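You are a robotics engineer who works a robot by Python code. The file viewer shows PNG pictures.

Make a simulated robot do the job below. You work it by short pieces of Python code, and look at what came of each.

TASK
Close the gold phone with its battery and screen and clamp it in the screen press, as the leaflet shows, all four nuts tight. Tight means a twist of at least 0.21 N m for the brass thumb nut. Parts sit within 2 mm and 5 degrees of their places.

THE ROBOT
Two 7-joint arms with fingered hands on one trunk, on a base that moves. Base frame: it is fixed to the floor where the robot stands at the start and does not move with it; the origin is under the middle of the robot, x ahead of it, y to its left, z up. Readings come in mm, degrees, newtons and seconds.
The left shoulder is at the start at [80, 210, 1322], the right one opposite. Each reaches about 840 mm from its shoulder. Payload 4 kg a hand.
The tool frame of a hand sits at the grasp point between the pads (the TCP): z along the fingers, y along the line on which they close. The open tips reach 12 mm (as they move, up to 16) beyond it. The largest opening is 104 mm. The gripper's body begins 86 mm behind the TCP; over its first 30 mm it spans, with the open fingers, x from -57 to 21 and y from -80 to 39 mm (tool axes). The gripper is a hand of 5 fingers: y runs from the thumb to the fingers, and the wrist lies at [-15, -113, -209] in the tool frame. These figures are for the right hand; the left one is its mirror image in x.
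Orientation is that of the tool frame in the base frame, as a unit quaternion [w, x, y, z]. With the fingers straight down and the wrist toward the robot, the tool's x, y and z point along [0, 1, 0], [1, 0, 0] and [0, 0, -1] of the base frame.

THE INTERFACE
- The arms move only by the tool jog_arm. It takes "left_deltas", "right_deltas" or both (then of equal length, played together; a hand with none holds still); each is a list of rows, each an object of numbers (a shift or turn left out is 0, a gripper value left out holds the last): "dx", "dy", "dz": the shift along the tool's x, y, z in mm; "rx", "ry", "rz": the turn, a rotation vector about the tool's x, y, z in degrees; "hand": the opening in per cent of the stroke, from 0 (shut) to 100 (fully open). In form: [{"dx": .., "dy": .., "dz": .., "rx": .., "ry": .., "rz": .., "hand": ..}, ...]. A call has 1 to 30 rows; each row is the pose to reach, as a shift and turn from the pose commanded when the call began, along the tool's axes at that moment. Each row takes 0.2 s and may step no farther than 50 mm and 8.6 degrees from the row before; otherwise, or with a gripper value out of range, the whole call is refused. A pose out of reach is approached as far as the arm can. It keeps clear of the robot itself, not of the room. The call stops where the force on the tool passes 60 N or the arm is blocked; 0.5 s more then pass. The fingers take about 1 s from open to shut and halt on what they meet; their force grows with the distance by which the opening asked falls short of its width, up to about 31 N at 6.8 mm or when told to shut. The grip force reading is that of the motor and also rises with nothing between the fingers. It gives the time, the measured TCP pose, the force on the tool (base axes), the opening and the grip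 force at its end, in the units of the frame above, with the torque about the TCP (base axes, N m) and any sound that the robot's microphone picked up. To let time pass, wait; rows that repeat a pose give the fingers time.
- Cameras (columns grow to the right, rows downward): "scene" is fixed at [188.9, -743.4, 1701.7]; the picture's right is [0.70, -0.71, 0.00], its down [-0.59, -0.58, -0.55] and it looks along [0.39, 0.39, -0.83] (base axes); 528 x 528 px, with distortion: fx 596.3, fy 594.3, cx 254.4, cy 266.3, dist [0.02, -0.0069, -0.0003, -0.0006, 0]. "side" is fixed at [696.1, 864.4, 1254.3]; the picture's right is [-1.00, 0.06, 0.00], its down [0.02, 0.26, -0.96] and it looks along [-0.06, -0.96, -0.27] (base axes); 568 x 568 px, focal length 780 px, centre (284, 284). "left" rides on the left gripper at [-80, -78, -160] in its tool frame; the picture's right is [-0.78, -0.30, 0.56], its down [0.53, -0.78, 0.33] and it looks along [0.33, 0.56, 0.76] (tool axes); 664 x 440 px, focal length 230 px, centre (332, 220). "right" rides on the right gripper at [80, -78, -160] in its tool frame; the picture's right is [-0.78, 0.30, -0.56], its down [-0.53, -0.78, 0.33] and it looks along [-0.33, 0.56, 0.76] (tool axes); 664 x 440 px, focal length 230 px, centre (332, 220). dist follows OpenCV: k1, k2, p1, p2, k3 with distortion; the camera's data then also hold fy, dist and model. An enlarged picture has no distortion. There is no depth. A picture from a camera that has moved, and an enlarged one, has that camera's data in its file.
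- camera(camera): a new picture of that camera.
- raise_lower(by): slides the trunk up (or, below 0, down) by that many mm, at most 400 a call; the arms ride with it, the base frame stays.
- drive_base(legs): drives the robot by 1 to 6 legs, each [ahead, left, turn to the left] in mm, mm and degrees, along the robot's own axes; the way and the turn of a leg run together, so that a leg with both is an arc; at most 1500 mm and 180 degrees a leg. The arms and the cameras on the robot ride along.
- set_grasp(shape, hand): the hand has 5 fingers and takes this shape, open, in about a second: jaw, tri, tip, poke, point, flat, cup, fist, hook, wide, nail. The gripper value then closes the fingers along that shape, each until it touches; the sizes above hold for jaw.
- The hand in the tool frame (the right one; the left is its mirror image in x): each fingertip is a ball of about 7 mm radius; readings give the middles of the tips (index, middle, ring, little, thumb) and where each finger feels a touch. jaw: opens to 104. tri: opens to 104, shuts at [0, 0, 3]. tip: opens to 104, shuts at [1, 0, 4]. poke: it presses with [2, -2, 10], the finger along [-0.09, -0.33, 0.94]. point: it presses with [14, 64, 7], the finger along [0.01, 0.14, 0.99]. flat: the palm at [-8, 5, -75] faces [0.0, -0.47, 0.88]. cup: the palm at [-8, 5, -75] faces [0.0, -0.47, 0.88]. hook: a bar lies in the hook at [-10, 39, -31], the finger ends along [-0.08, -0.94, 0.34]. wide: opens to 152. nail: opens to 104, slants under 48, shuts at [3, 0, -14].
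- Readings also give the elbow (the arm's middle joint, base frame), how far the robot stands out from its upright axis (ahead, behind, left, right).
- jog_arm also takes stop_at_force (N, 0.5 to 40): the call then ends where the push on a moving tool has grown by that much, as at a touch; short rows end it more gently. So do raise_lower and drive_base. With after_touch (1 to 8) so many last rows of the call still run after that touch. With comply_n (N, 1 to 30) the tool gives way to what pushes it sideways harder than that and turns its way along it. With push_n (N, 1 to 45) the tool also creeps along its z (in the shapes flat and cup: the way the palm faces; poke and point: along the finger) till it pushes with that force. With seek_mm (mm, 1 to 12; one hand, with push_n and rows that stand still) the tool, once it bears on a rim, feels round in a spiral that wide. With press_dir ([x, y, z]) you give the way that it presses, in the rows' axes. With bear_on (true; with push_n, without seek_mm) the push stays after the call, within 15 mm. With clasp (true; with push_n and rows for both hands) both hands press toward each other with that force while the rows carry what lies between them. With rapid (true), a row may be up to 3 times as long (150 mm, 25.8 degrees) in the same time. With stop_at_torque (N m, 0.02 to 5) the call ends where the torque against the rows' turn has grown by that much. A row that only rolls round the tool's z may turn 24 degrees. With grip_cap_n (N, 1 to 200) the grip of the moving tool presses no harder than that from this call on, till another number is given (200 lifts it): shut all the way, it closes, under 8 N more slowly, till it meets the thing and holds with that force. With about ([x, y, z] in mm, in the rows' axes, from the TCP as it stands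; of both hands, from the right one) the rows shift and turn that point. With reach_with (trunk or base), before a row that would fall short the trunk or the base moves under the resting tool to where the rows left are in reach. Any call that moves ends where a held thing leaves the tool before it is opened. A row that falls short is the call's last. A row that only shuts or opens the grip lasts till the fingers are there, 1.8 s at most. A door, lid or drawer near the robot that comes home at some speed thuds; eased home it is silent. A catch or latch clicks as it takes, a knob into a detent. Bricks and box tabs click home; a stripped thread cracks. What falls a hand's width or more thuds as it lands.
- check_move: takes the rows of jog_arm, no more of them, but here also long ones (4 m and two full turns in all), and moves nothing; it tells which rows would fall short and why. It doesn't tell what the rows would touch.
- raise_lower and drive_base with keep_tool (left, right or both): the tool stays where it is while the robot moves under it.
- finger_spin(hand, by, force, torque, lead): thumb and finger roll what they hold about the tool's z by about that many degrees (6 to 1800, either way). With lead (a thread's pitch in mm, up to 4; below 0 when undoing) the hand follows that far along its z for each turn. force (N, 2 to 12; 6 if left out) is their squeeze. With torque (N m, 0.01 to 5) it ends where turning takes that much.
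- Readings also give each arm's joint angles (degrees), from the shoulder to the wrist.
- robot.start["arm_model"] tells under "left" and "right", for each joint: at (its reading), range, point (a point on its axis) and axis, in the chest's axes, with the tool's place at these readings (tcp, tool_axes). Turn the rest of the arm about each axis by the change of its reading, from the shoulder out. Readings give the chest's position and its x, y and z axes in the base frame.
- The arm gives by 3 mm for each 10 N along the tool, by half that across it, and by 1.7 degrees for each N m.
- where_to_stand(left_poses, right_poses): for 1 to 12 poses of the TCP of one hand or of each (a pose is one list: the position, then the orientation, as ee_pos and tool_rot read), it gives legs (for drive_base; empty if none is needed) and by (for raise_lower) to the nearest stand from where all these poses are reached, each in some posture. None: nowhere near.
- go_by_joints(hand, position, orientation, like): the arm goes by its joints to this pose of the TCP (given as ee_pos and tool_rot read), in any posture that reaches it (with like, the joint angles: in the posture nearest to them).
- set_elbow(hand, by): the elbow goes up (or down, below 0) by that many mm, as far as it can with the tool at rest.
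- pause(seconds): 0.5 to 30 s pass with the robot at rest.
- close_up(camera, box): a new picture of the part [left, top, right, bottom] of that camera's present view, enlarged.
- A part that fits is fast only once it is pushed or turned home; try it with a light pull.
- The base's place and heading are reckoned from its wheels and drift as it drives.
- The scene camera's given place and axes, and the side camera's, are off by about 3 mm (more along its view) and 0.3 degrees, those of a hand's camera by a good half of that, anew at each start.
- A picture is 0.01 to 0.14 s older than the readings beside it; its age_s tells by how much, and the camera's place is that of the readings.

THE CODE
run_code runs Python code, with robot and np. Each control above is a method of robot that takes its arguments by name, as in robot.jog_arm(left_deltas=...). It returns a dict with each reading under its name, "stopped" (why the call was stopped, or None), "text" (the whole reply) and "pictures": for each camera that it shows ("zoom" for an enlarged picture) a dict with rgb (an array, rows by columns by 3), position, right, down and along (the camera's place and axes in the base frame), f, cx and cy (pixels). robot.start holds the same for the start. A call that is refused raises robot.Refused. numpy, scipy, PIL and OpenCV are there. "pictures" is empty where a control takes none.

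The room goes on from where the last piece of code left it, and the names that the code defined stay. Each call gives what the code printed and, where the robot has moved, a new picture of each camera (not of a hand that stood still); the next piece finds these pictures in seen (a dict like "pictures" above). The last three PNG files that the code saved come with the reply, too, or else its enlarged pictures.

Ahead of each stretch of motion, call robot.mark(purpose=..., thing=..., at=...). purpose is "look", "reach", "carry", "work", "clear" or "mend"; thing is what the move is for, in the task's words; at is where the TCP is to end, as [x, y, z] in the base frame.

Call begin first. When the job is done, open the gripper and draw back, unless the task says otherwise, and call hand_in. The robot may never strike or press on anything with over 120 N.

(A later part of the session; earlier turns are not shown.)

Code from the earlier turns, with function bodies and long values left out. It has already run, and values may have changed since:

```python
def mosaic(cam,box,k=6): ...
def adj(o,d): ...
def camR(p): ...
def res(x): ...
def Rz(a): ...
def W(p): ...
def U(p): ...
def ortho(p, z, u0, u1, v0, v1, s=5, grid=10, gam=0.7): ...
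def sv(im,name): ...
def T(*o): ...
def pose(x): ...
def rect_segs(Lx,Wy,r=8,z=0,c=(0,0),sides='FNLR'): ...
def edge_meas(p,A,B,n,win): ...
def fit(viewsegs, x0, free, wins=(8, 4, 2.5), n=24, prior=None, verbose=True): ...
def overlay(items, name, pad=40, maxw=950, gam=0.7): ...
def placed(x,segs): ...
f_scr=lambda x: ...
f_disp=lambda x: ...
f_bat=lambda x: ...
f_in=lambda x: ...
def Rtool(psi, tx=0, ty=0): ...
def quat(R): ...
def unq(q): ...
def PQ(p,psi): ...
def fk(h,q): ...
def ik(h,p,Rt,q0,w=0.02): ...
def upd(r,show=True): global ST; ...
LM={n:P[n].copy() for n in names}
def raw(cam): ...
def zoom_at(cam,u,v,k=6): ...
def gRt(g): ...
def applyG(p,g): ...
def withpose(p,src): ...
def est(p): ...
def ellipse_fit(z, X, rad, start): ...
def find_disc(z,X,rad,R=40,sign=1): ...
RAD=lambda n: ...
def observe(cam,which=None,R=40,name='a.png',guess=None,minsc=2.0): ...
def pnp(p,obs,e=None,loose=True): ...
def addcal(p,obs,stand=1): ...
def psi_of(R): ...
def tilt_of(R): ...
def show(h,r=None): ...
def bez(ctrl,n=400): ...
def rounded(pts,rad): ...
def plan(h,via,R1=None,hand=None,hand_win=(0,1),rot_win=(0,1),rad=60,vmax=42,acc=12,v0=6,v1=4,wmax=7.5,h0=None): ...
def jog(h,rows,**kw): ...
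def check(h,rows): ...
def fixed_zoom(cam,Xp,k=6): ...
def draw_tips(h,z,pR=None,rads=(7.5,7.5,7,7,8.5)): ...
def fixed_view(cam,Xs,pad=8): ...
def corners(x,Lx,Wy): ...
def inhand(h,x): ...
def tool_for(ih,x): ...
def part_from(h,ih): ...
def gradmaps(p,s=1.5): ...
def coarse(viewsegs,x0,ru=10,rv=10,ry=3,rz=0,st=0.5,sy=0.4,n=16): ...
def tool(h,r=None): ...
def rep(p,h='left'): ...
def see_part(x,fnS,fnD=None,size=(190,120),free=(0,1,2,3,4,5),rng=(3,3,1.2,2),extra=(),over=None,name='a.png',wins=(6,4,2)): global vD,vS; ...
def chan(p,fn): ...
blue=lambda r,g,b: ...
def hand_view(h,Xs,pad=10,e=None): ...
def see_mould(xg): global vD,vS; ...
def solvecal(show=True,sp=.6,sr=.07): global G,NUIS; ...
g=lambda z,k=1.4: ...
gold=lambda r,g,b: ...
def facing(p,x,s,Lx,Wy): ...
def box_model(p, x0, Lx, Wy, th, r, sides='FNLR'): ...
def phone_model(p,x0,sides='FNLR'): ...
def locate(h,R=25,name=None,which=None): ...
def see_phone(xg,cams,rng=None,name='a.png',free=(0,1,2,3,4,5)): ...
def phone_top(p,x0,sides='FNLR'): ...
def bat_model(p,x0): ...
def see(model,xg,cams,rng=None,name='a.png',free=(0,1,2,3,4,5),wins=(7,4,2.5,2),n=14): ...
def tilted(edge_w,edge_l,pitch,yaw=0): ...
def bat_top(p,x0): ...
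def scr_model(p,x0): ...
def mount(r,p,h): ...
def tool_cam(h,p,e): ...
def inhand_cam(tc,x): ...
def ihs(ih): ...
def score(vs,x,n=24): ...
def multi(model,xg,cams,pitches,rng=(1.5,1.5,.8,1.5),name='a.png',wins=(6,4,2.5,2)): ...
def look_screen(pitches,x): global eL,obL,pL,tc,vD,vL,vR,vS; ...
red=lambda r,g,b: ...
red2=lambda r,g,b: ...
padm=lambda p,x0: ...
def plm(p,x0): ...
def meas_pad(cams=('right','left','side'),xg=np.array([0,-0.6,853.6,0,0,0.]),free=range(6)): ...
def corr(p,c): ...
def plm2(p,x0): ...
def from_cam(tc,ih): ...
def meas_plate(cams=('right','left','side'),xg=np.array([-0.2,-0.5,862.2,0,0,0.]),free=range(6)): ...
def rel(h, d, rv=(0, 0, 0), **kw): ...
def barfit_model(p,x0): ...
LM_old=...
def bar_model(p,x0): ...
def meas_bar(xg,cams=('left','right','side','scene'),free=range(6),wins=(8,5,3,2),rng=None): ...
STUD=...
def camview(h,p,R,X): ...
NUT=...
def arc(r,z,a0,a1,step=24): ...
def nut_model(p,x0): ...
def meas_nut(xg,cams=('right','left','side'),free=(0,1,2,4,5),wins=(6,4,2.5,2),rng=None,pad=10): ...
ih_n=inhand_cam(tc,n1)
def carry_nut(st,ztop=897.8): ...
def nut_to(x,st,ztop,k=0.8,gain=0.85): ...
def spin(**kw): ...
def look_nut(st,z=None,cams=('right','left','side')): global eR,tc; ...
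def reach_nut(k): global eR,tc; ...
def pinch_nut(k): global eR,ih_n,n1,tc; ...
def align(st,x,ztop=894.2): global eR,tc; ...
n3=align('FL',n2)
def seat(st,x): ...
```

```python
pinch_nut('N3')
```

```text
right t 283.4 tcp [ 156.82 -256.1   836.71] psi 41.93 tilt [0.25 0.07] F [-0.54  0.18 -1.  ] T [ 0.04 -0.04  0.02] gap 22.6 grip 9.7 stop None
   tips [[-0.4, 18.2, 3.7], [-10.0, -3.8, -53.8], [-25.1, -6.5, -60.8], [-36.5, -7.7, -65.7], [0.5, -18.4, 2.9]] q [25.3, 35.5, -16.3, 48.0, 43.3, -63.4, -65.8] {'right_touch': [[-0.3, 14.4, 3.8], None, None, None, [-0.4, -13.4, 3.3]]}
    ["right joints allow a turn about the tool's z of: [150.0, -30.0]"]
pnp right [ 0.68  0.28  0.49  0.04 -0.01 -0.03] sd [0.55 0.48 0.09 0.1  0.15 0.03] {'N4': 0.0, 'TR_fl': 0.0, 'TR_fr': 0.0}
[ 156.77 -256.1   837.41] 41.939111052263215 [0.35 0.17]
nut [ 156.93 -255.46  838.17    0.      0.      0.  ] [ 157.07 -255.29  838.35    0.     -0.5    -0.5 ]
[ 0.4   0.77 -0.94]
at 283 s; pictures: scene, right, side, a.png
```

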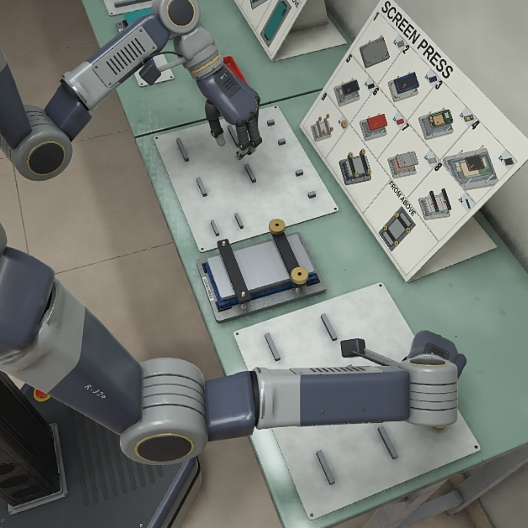

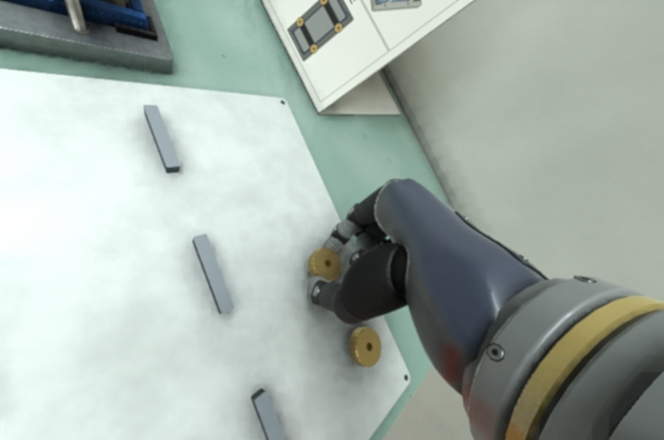

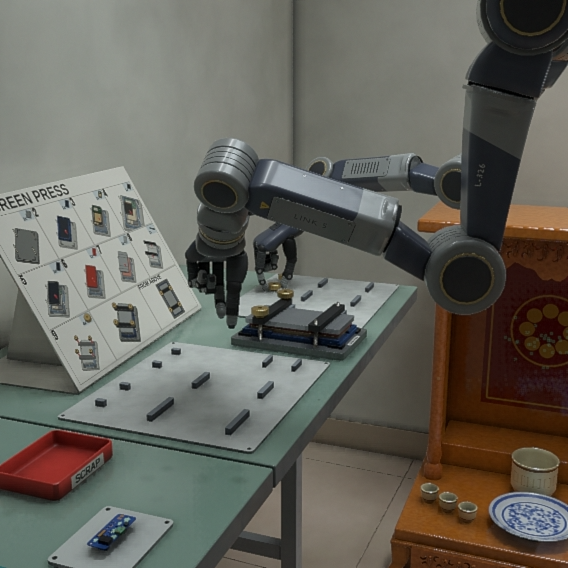

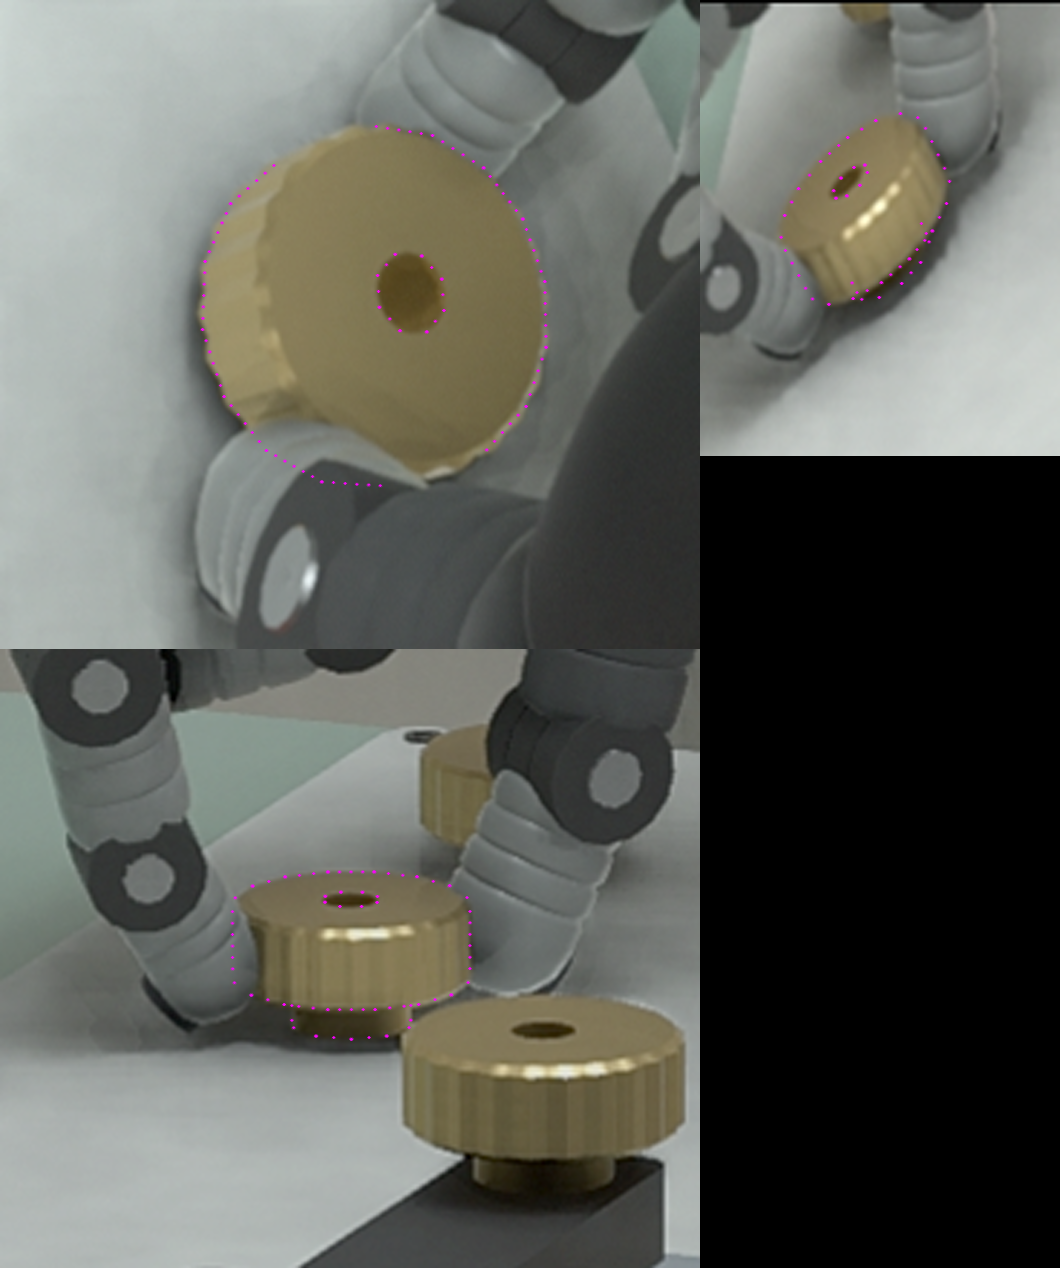

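```python
p,obs,eL=locate('left')
LM_old['NL']=LM.pop('NL')
r=carry_nut('NL',898)
p,obs,eR=locate('right'); tc=tool_cam('right',p,eR); print(tc[0], psi_of(tc[1]), tilt_of(tc[1]))
xg=from_cam(tc,ih_n)
n2=meas_nut(xg,rng=(1,1,0,1))
_=nut_to(n2,'NL',894.3)
```

```text
pnp left [ 0.18 -0.22 -0.33 -0.1  -0.09 -0.03] sd [0.19 0.12 0.07 0.01 0.03 0.01] {'NL': 0.1, 'NR': 21.4, 'TL_fl': 0.1, 'TL_nr': 0.3, 'TR_fl': 0.1, 'TR_fr': 0.1, 'TR_nl': 0.4, 'N5': 0.2, 'N6': 0.2}
17
right t 287.2 tcp [-47.89  52.16 898.01] psi 41.93 tilt [ 0.23 -0.04] F [ 0.45 -0.   -0.5 ] T [-0.02  0.01  0.01] gap 23.9 grip 9.6 stop None
   tips [[-0.4, 18.2, 3.7], [-9.0, -2.0, -58.5], [-25.3, -4.3, -66.3], [-36.6, -4.4, -70.0], [-0.6, -19.1, 2.5]] q [0.3, 3.5, -38.5, 99.7, 4.4, -65.1, -3.8] {'right_touch': [[-0.2, 14.2, 3.2], None, None, None, [-2.1, -13.3, 2.3]]}
    ["right joints allow a turn about the tool's z of: [100.0, -190.0]"]
pnp right [ 0.29 -0.43 -0.98  0.06  0.1   0.  ] sd [0.19 0.2  0.13 0.03 0.04 0.02] {'NR': 0.3, 'TL_fl': 0.1, 'TL_nl': 0.2, 'TL_nr': 0.3, 'N6': 0.9}
[-48.94  52.38 897.71] 41.94694500757471 [0.27 0.06]
nut [-48.65  53.19 898.65   0.01  -0.62  -0.43] [-48.08  52.64 898.42   0.01  -1.38   0.37]
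hub offset [-0.12 -0.8 ] z above tip 4.972613325893008
at 287 s; pictures: scene, right, side, a.png
```

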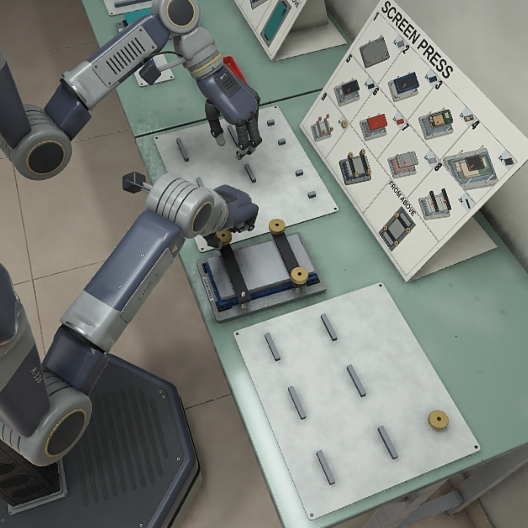

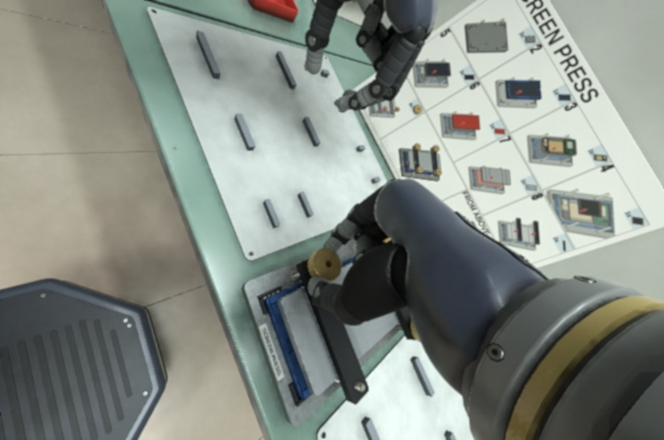

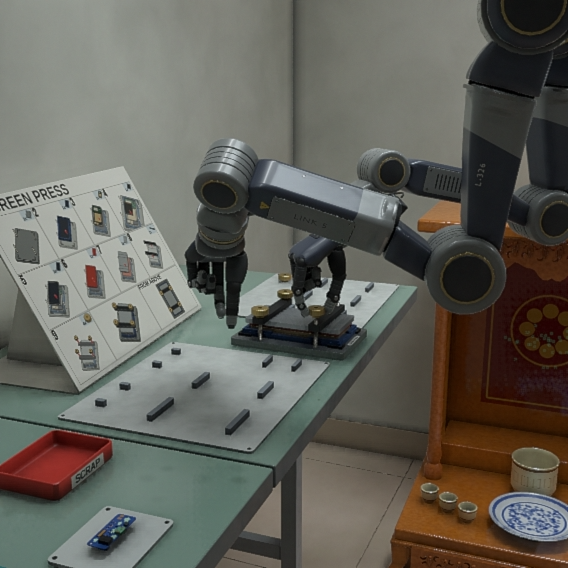

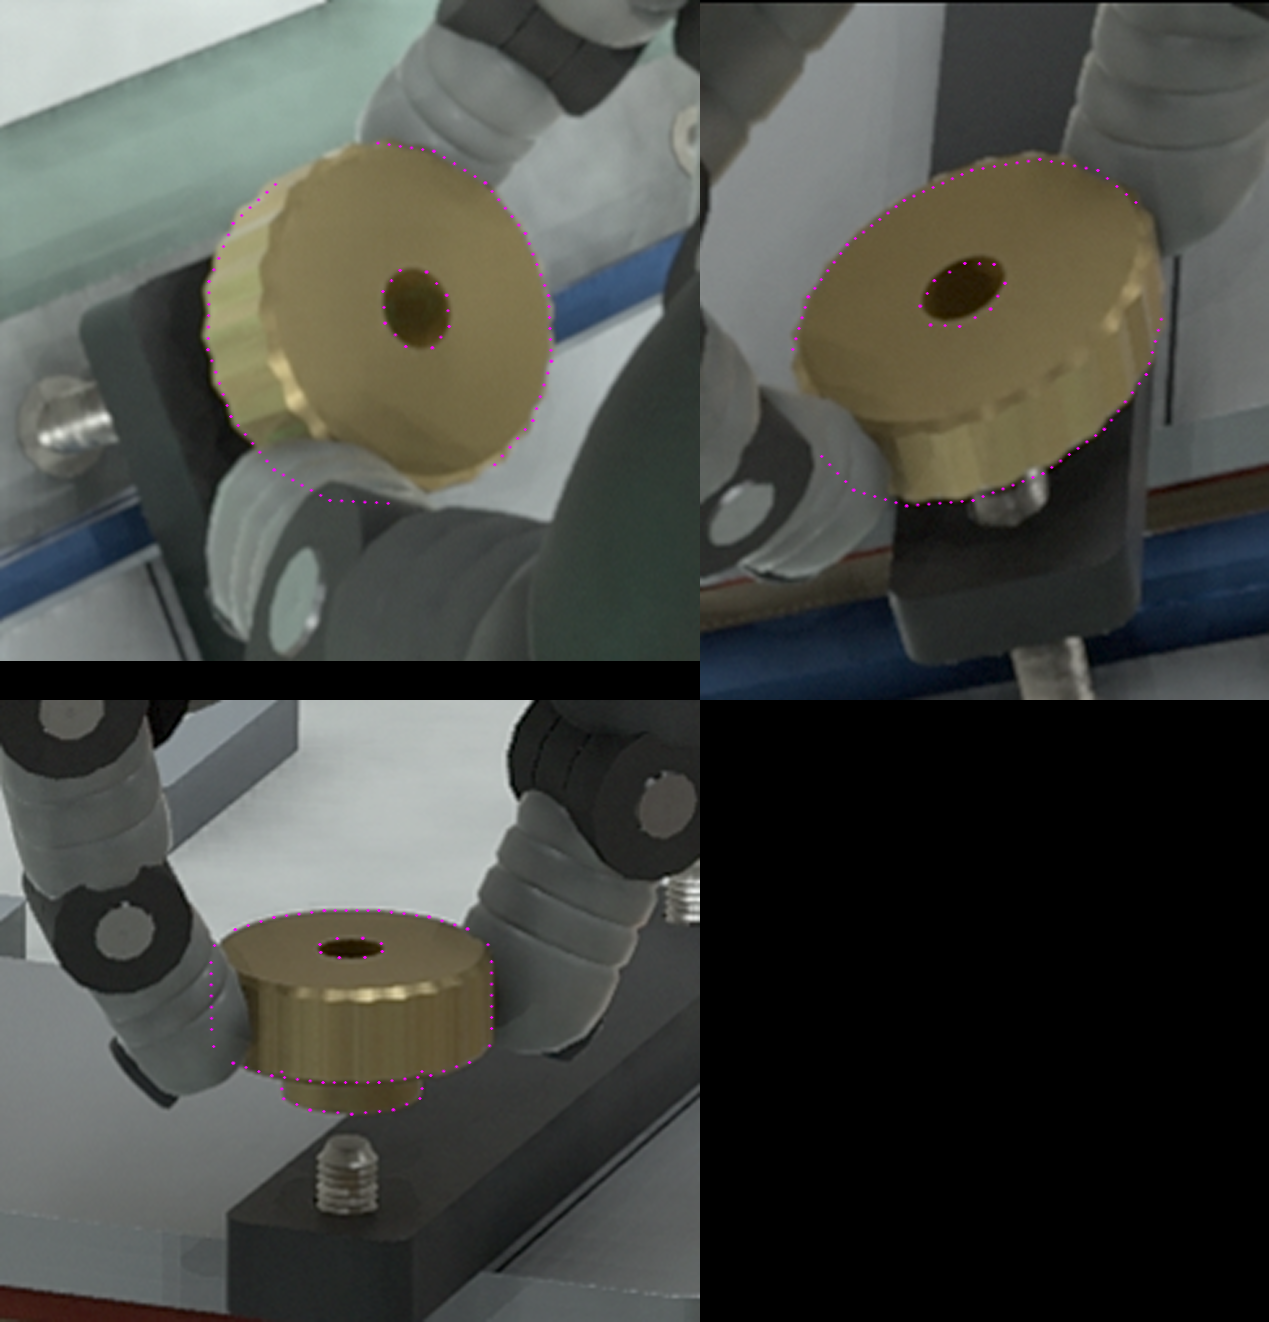

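```python
p,obs,eL=locate('left',name='b.png')
n2=meas_nut(n2)
_=nut_to(n2,'NL',894.3)
```

```text
pnp left [-0.41  0.84  0.21  0.03 -0.01 -0.03] sd [0.29 0.12 0.08 0.01 0.05 0.02] {'N4': 0.0, 'NR': 17.0, 'TL_fl': 0.1, 'TL_nr': 0.2, 'TR_fl': 0.1, 'TR_fr': 0.2, 'N5': 0.2, 'N6': 0.3}
nut [-48.08  52.64 898.42   0.01  -1.38   0.37] [-48.12  52.75 898.4    0.01  -1.59   0.62]
hub offset [-0.24 -0.74] z above tip 4.955738233050056
at 287 s; pictures: b.png, a.png
```

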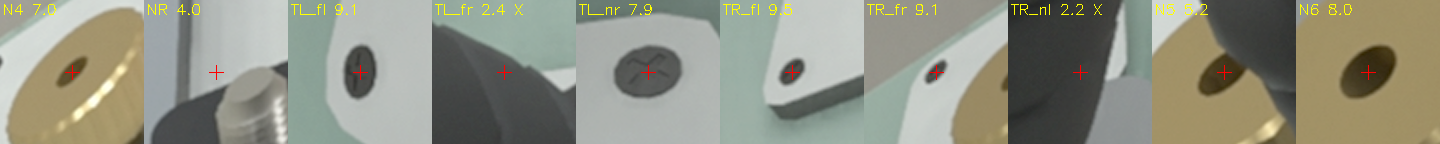

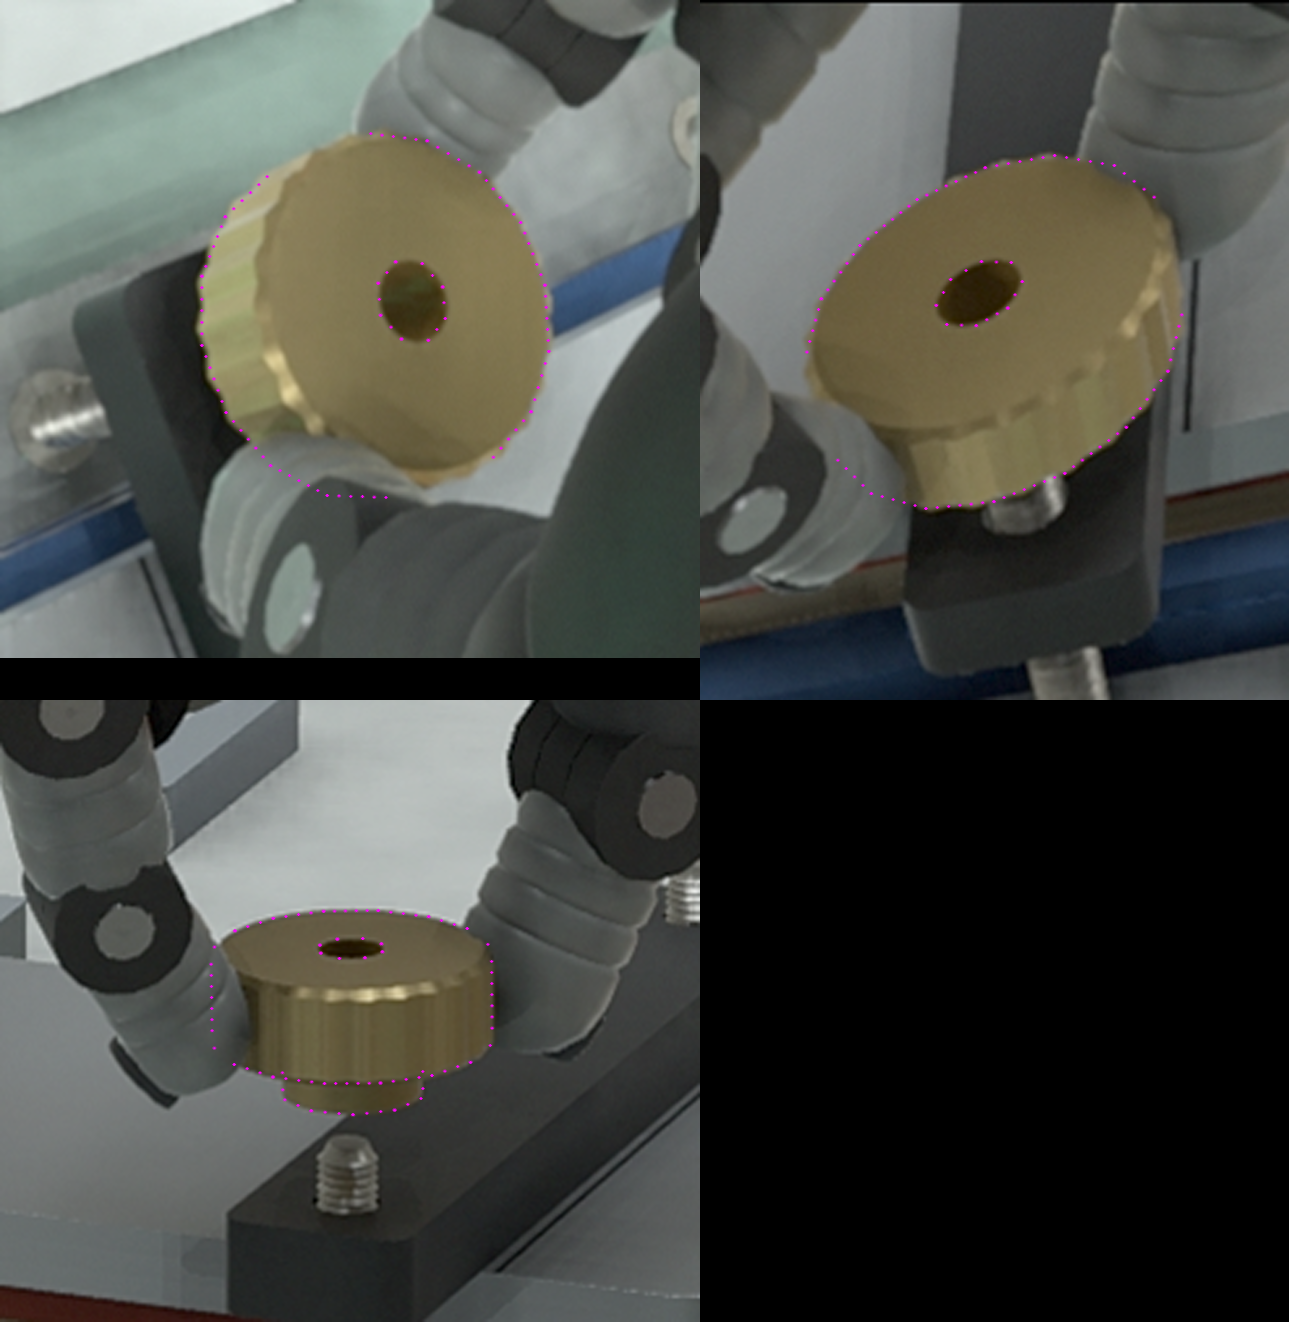

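```python
n3=align('NL',n2)
```

```text
hub offset [-0.24 -0.74] z above tip 4.955738233050056
right t 287.8 tcp [-48.37  53.6  894.71] psi 41.92 tilt [0.62 1.4 ] F [-0.18 -0.09  0.1 ] T [-0.    0.03 -0.02] gap 23.9 grip 10.0 stop None
   tips [[-0.4, 18.2, 3.7], [-9.0, -2.0, -58.5], [-25.3, -4.3, -66.3], [-36.6, -4.4, -70.0], [-0.6, -19.1, 2.5]] q [0.8, 2.3, -38.1, 99.3, 5.1, -62.8, -5.0] {'right_touch': [[0.7, 14.6, 4.2], None, None, None, [-1.3, -13.2, 1.9]]}
    ["right joints allow a turn about the tool's z of: [190.0, -200.0]"]
pnp right [ 0.03  0.84 -0.2  -0.04  0.   -0.05] sd [0.19 0.2  0.13 0.03 0.04 0.02] {'NR': 0.2, 'TL_fl': 0.2, 'TL_nl': 0.1, 'TL_nr': 0.3, 'N6': 19.0}
[-49.    53.21 893.37] 41.92027656317831 [0.61 1.34]
nut [-48.05  53.08 894.2    0.     0.     0.  ] [-48.13  53.59 894.09   0.    -0.54   0.33]
hub offset [-0.17  0.37] z above tip 0.6417798319781696
at 288 s; pictures: scene, right, side, a.png
```

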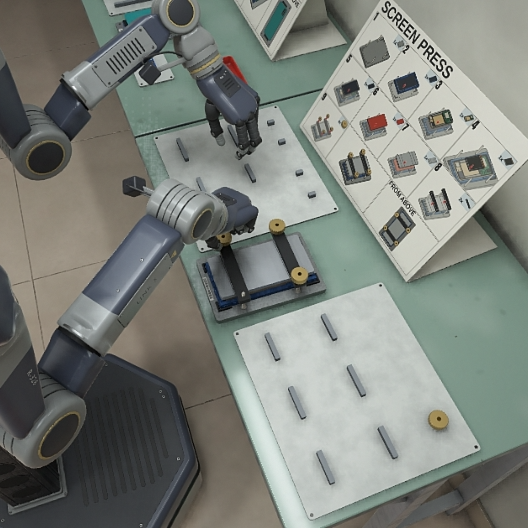

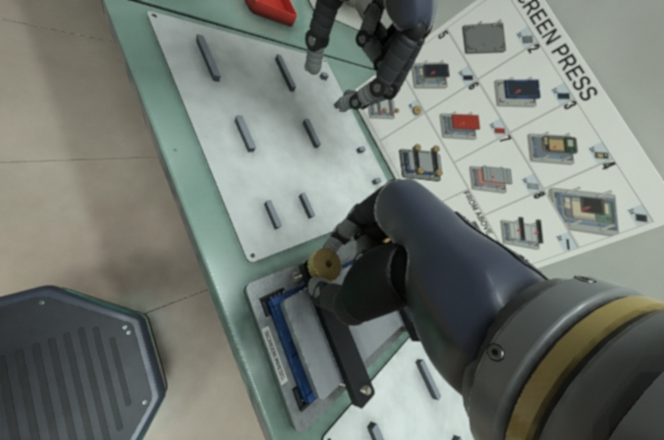

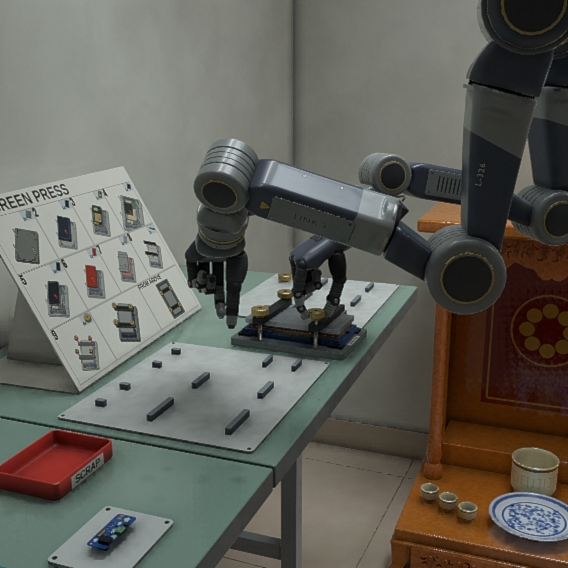

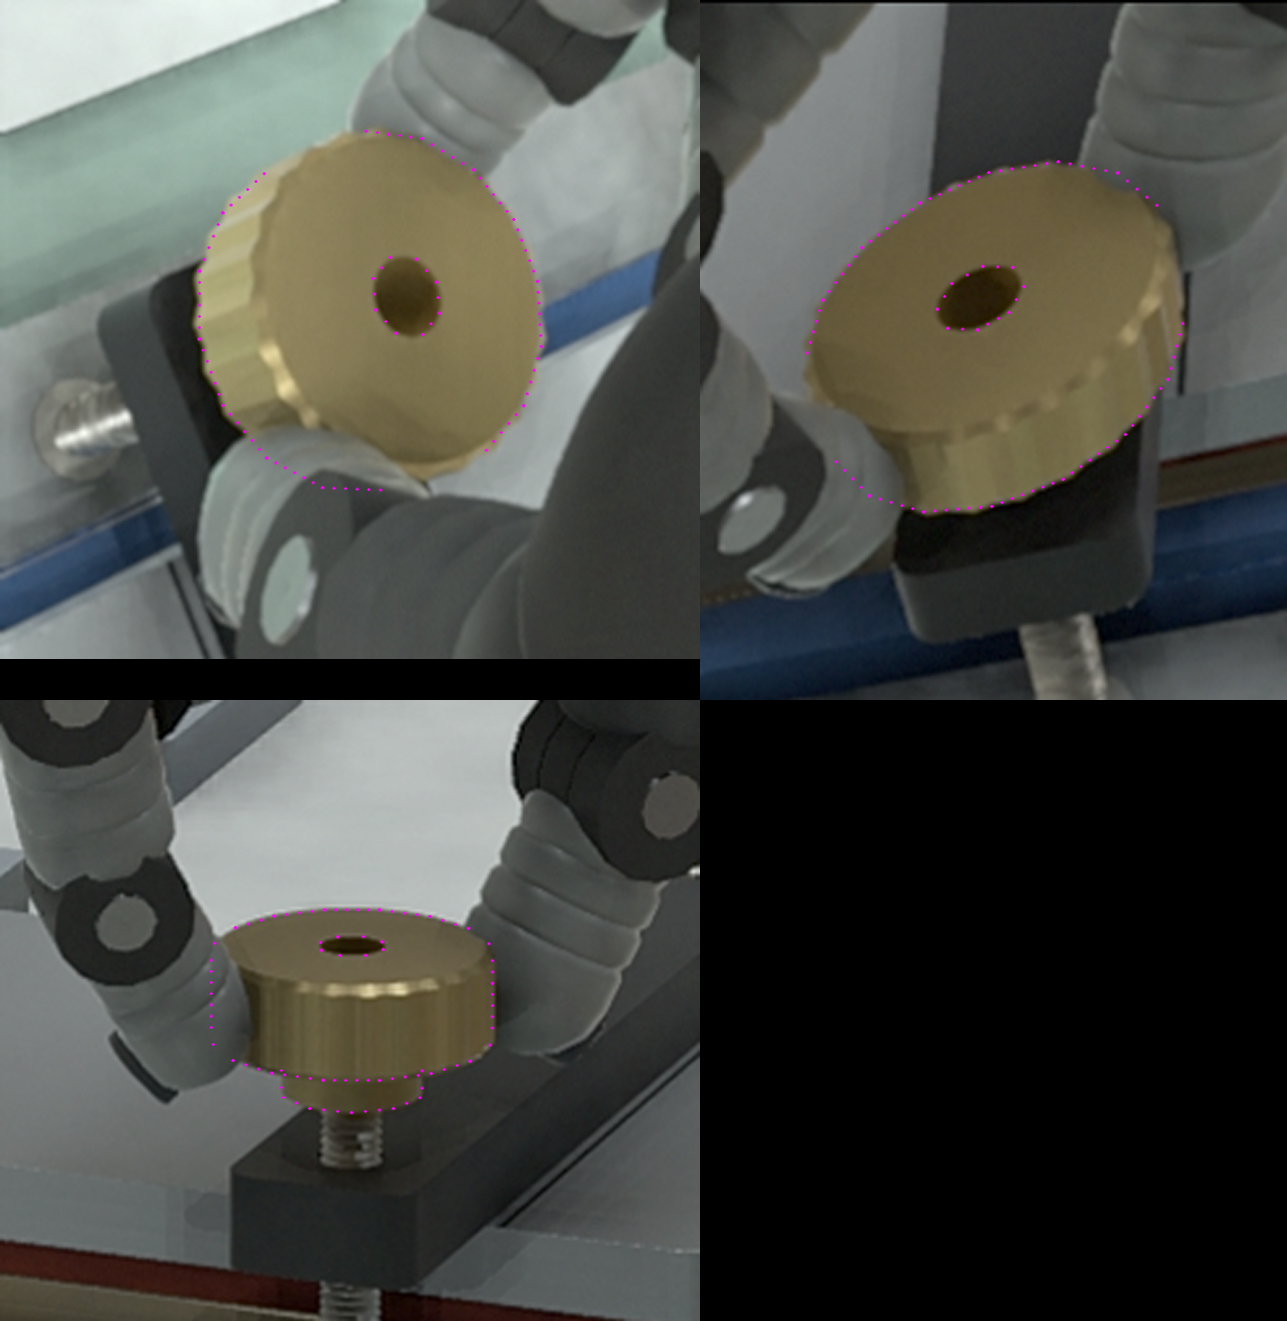

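```python
n4=seat('NL',n3)
```

```text
right t 289.2 tcp [-47.75  52.12 890.41] psi 41.92 tilt [0.71 1.26] F [-0.53  1.52 -1.1 ] T [0.03 0.01 0.  ] gap 24.1 grip 10.5 stop None
   tips [[-0.4, 18.2, 3.7], [-9.0, -2.0, -58.5], [-25.3, -4.3, -66.3], [-36.6, -4.4, -70.0], [-0.5, -17.6, 1.8]] q [0.9, 2.0, -37.9, 98.8, 5.1, -62.1, -5.4] {'right_touch': [[0.5, 14.2, 3.6], None, None, None, [-1.2, -12.5, 1.9]]}
    ["right joints allow a turn about the tool's z of: [110.0, -190.0]"]
pnp right [ 0.9   0.27 -0.81 -0.02 -0.02  0.03] sd [0.18 0.19 0.12 0.03 0.04 0.02] {'NR': 0.1, 'TL_fl': 0.2, 'TL_nl': 0.1, 'TL_nr': 0.1}
[-49.01  52.69 889.74] 41.94825314052642 [0.62 1.29]
nut [-48.05  53.08 890.4    0.     0.     0.  ] [-48.16  53.11 890.35   0.    -0.57   0.03]
at 289 s; pictures: scene, right, side, a.png
```

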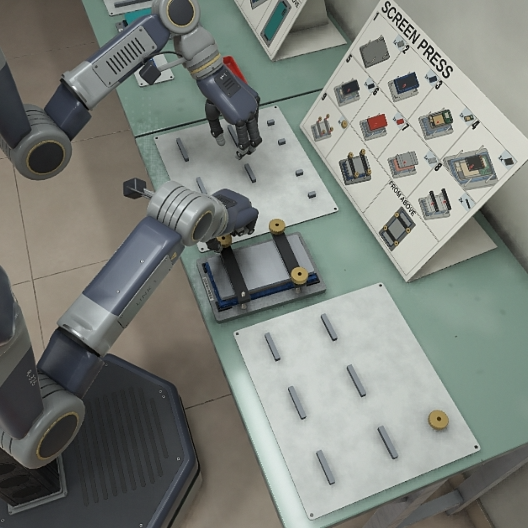

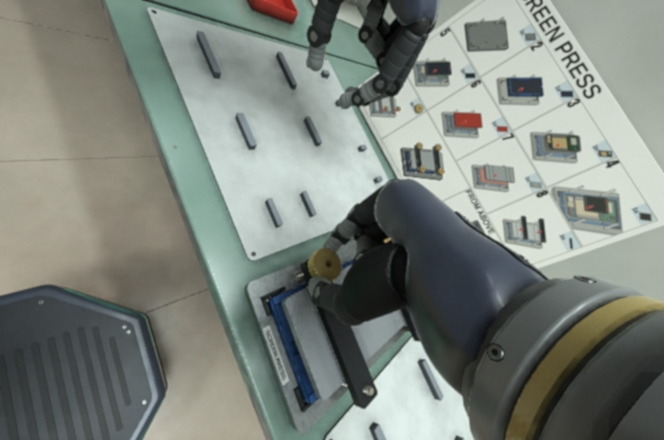

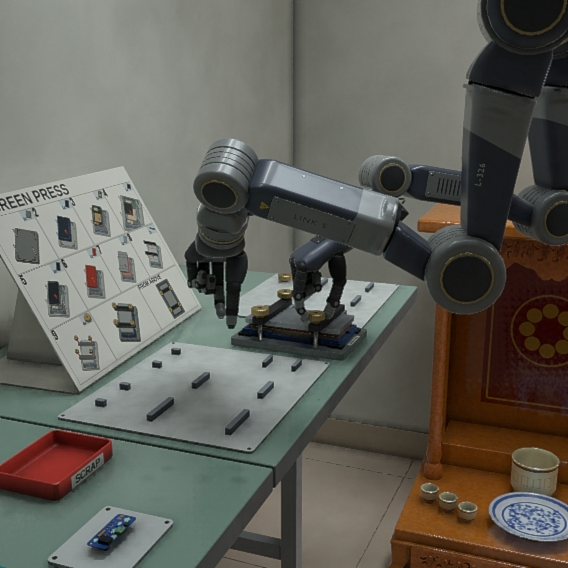

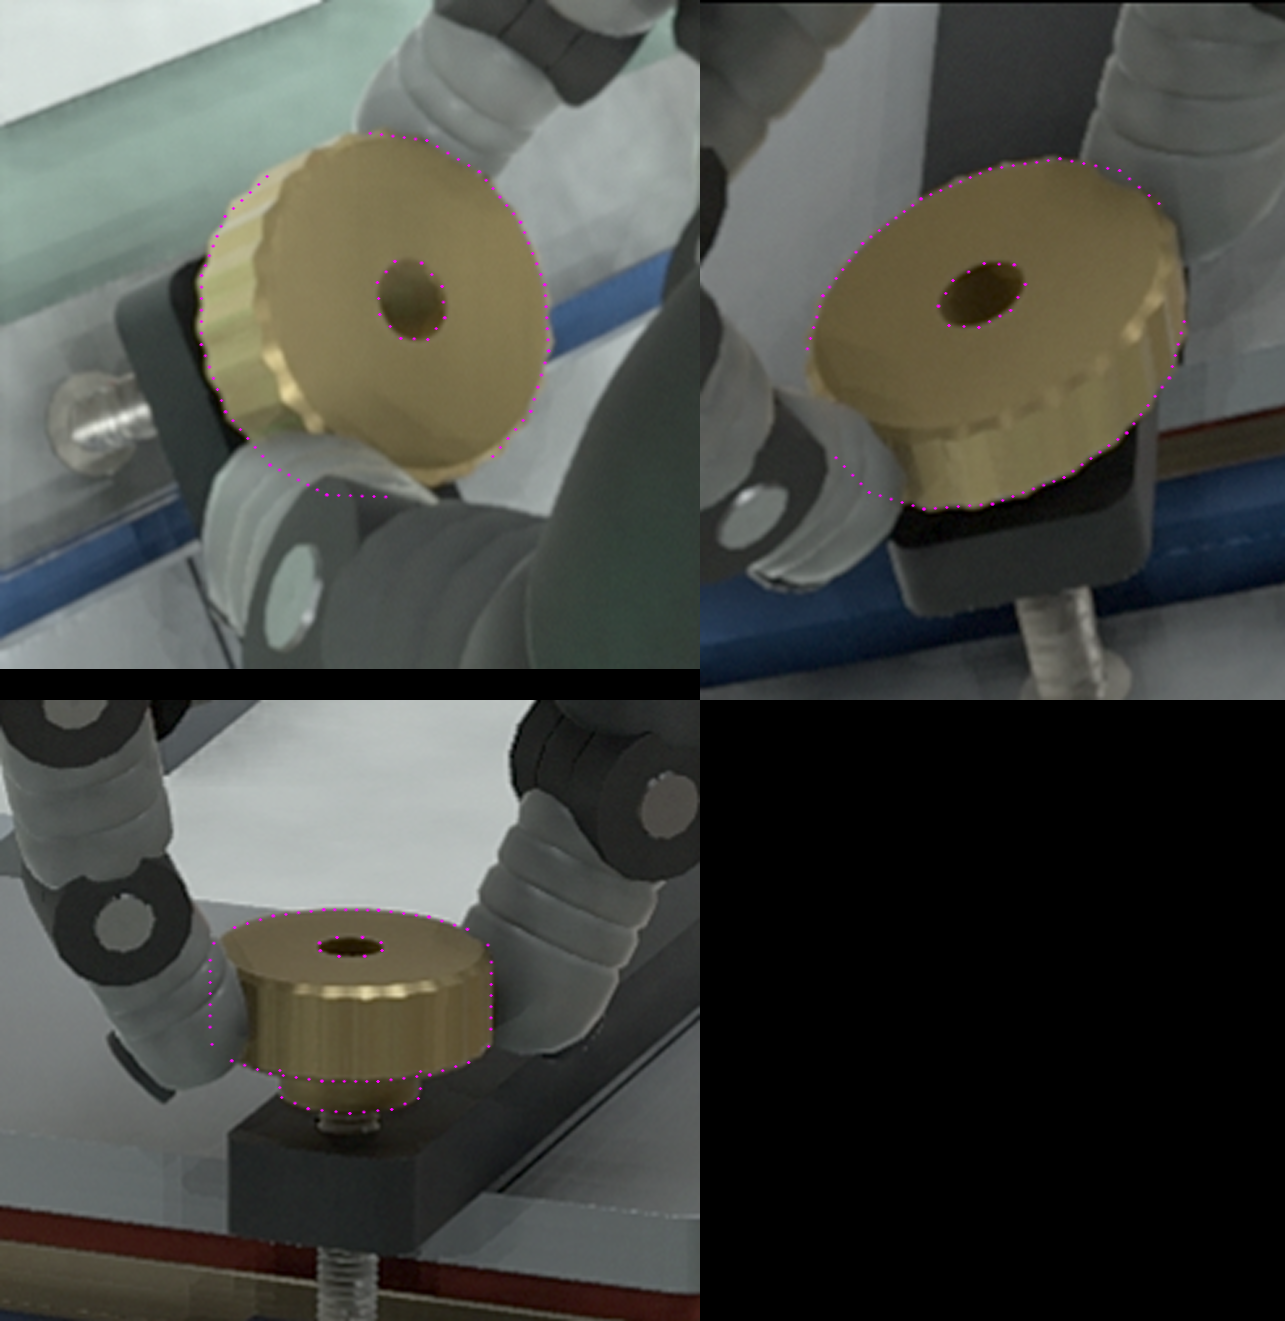

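```python
robot.mark(purpose='work',thing='brass thumb nut',at=rep(np.r_[STUD['NL'],886.5],'right'))
r=spin(by=860,force=6,torque=0.06,lead=1.2)
n5=look_nut('NL',887.2)
```

```text
right t 333.0 tcp [-47.88  52.83 885.71] psi 41.92 tilt [0.71 1.26] F [ 0.98 -0.63  0.4 ] T [0.03 0.   0.03] gap 29.8 grip 0.1 stop None
   tips [[6.0, 21.8, 4.3], [-8.4, -1.7, -51.1], [-25.6, -6.1, -59.4], [-37.3, -5.4, -64.0], [-8.5, -21.3, 3.1]] q [1.0, 1.8, -37.9, 98.3, 5.2, -61.5, -5.6] {}
   dt 43.8 ['fingers rolled: 861.0', 'strokes: 22']
pnp right [-0.21  0.01 -0.18 -0.02  0.02  0.02] sd [0.18 0.19 0.12 0.03 0.04 0.02] {'NR': 0.2, 'TL_fl': 0.3, 'TL_nl': 0.1, 'TL_nr': 0.2}
[-48.86  52.48 886.75] 41.93133636571432 [0.63 1.31]
nut [-48.05  53.08 887.2    0.     0.     0.  ] [-48.13  53.13 886.99   0.    -0.68   0.15]
at 333 s; pictures: scene, right, side, a.png
```

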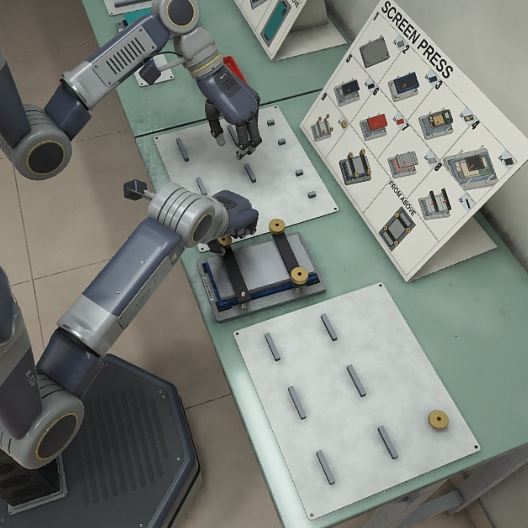

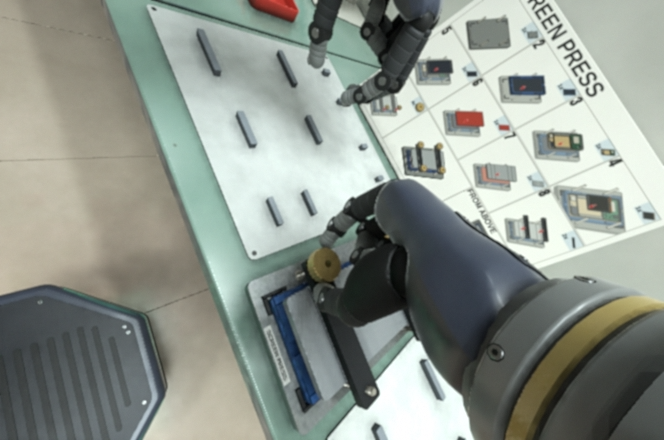

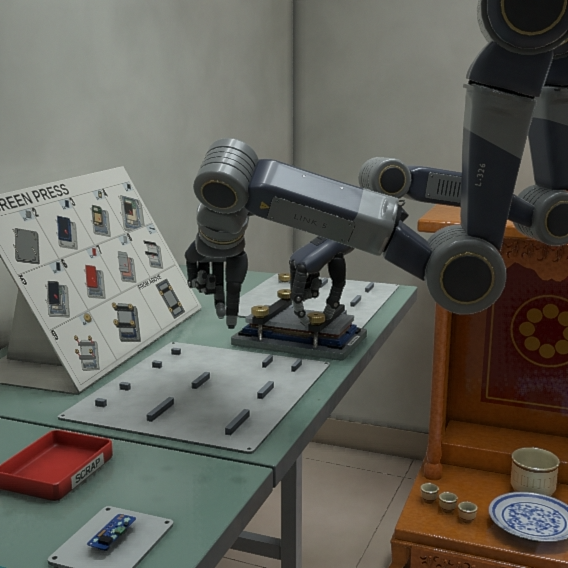

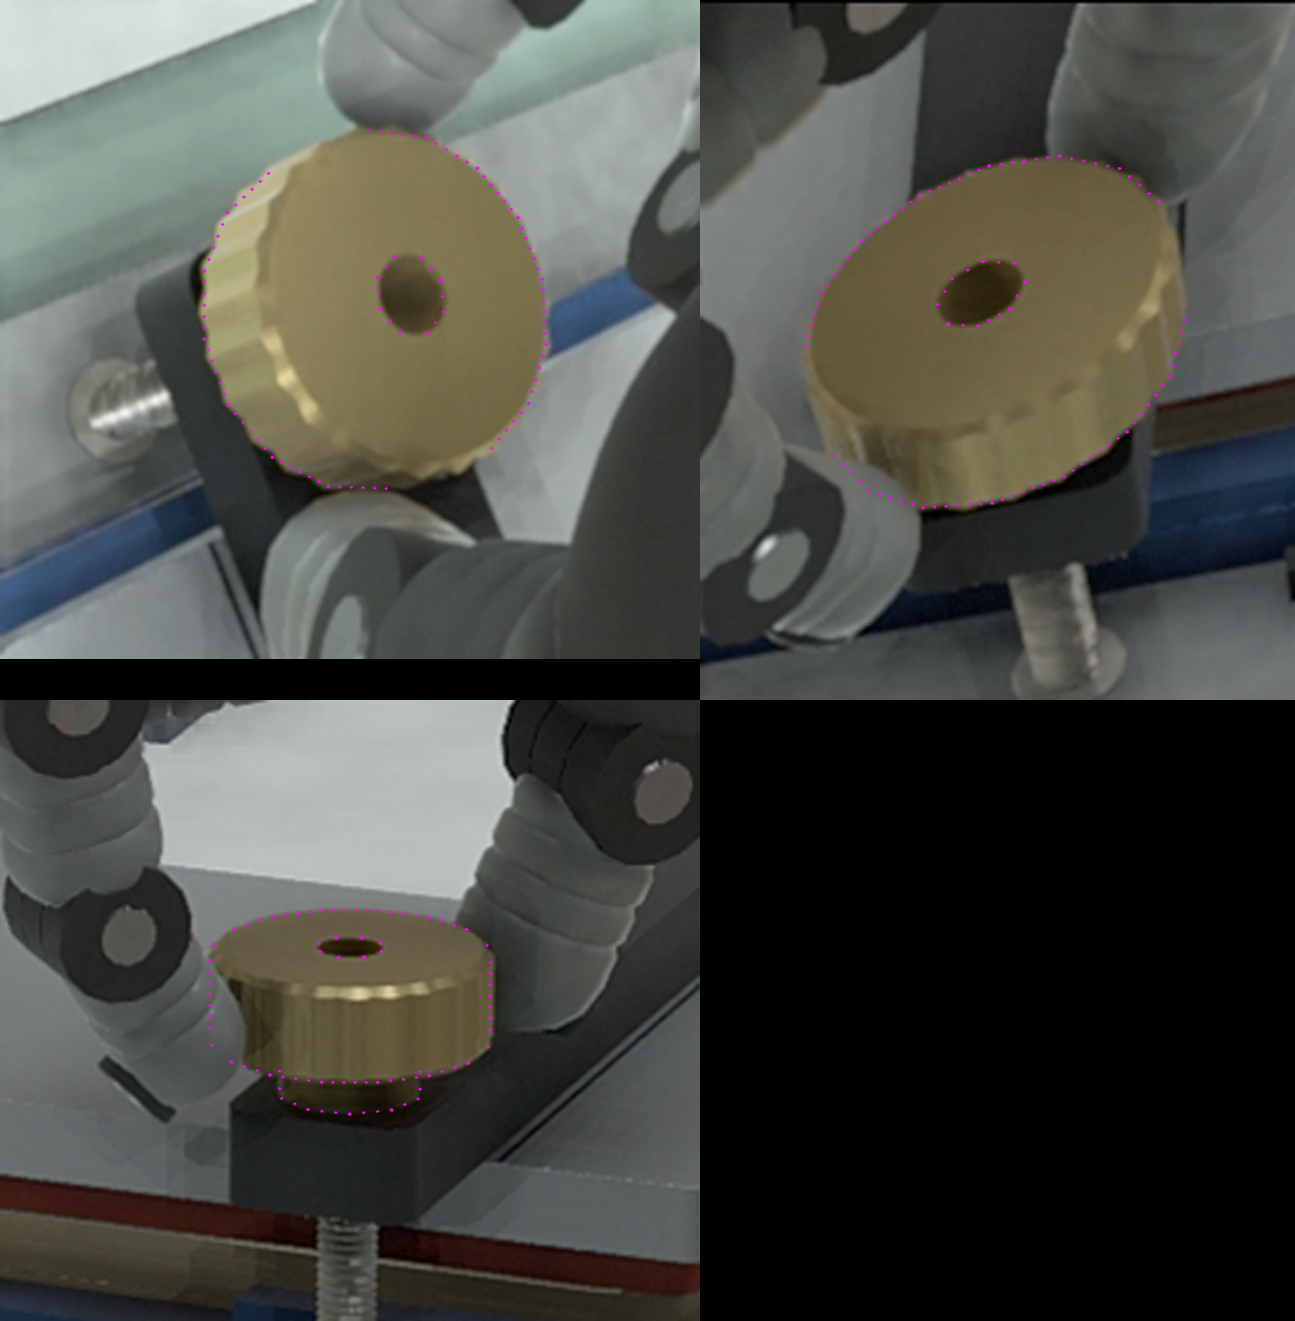

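```python
BARN=meas_bar(np.array([-47.8,0,872.0,0,0.,0.]),cams=('left','right','side','scene'))
```

```text
[(8, 0.4, 0.4), (5, -0.4, 0.4), (14, -0.5, 0.6), (14, 0.2, 0.4), (1, 0.4, 0.4), (6, 0.2, 0.2), (7, 0.1, 0.1), (12, 0.8, 0.8), (5, 0.2, 0.2), (14, -0.1, 0.1), (11, -0.2, 0.2), (4, 0.5, 0.5), (14, 0.1, 0.1), (14, -0.2, 0.4), (9, 0.2, 0.2), (10, -0.0, 0.1), (14, 0.1, 0.2), (13, -0.1, 0.1), (4, -0.1, 0.1), (3, -1.2, 1.2), (14, 0.1, 0.1), (9, -0.0, 0.1), (14, 0.0, 0.0)]
[-47.8   0.  872.    0.    0.    0. ] [-48.11   0.1  871.98  -0.01  -0.09   0.2 ]
at 333 s; pictures: a.png
```

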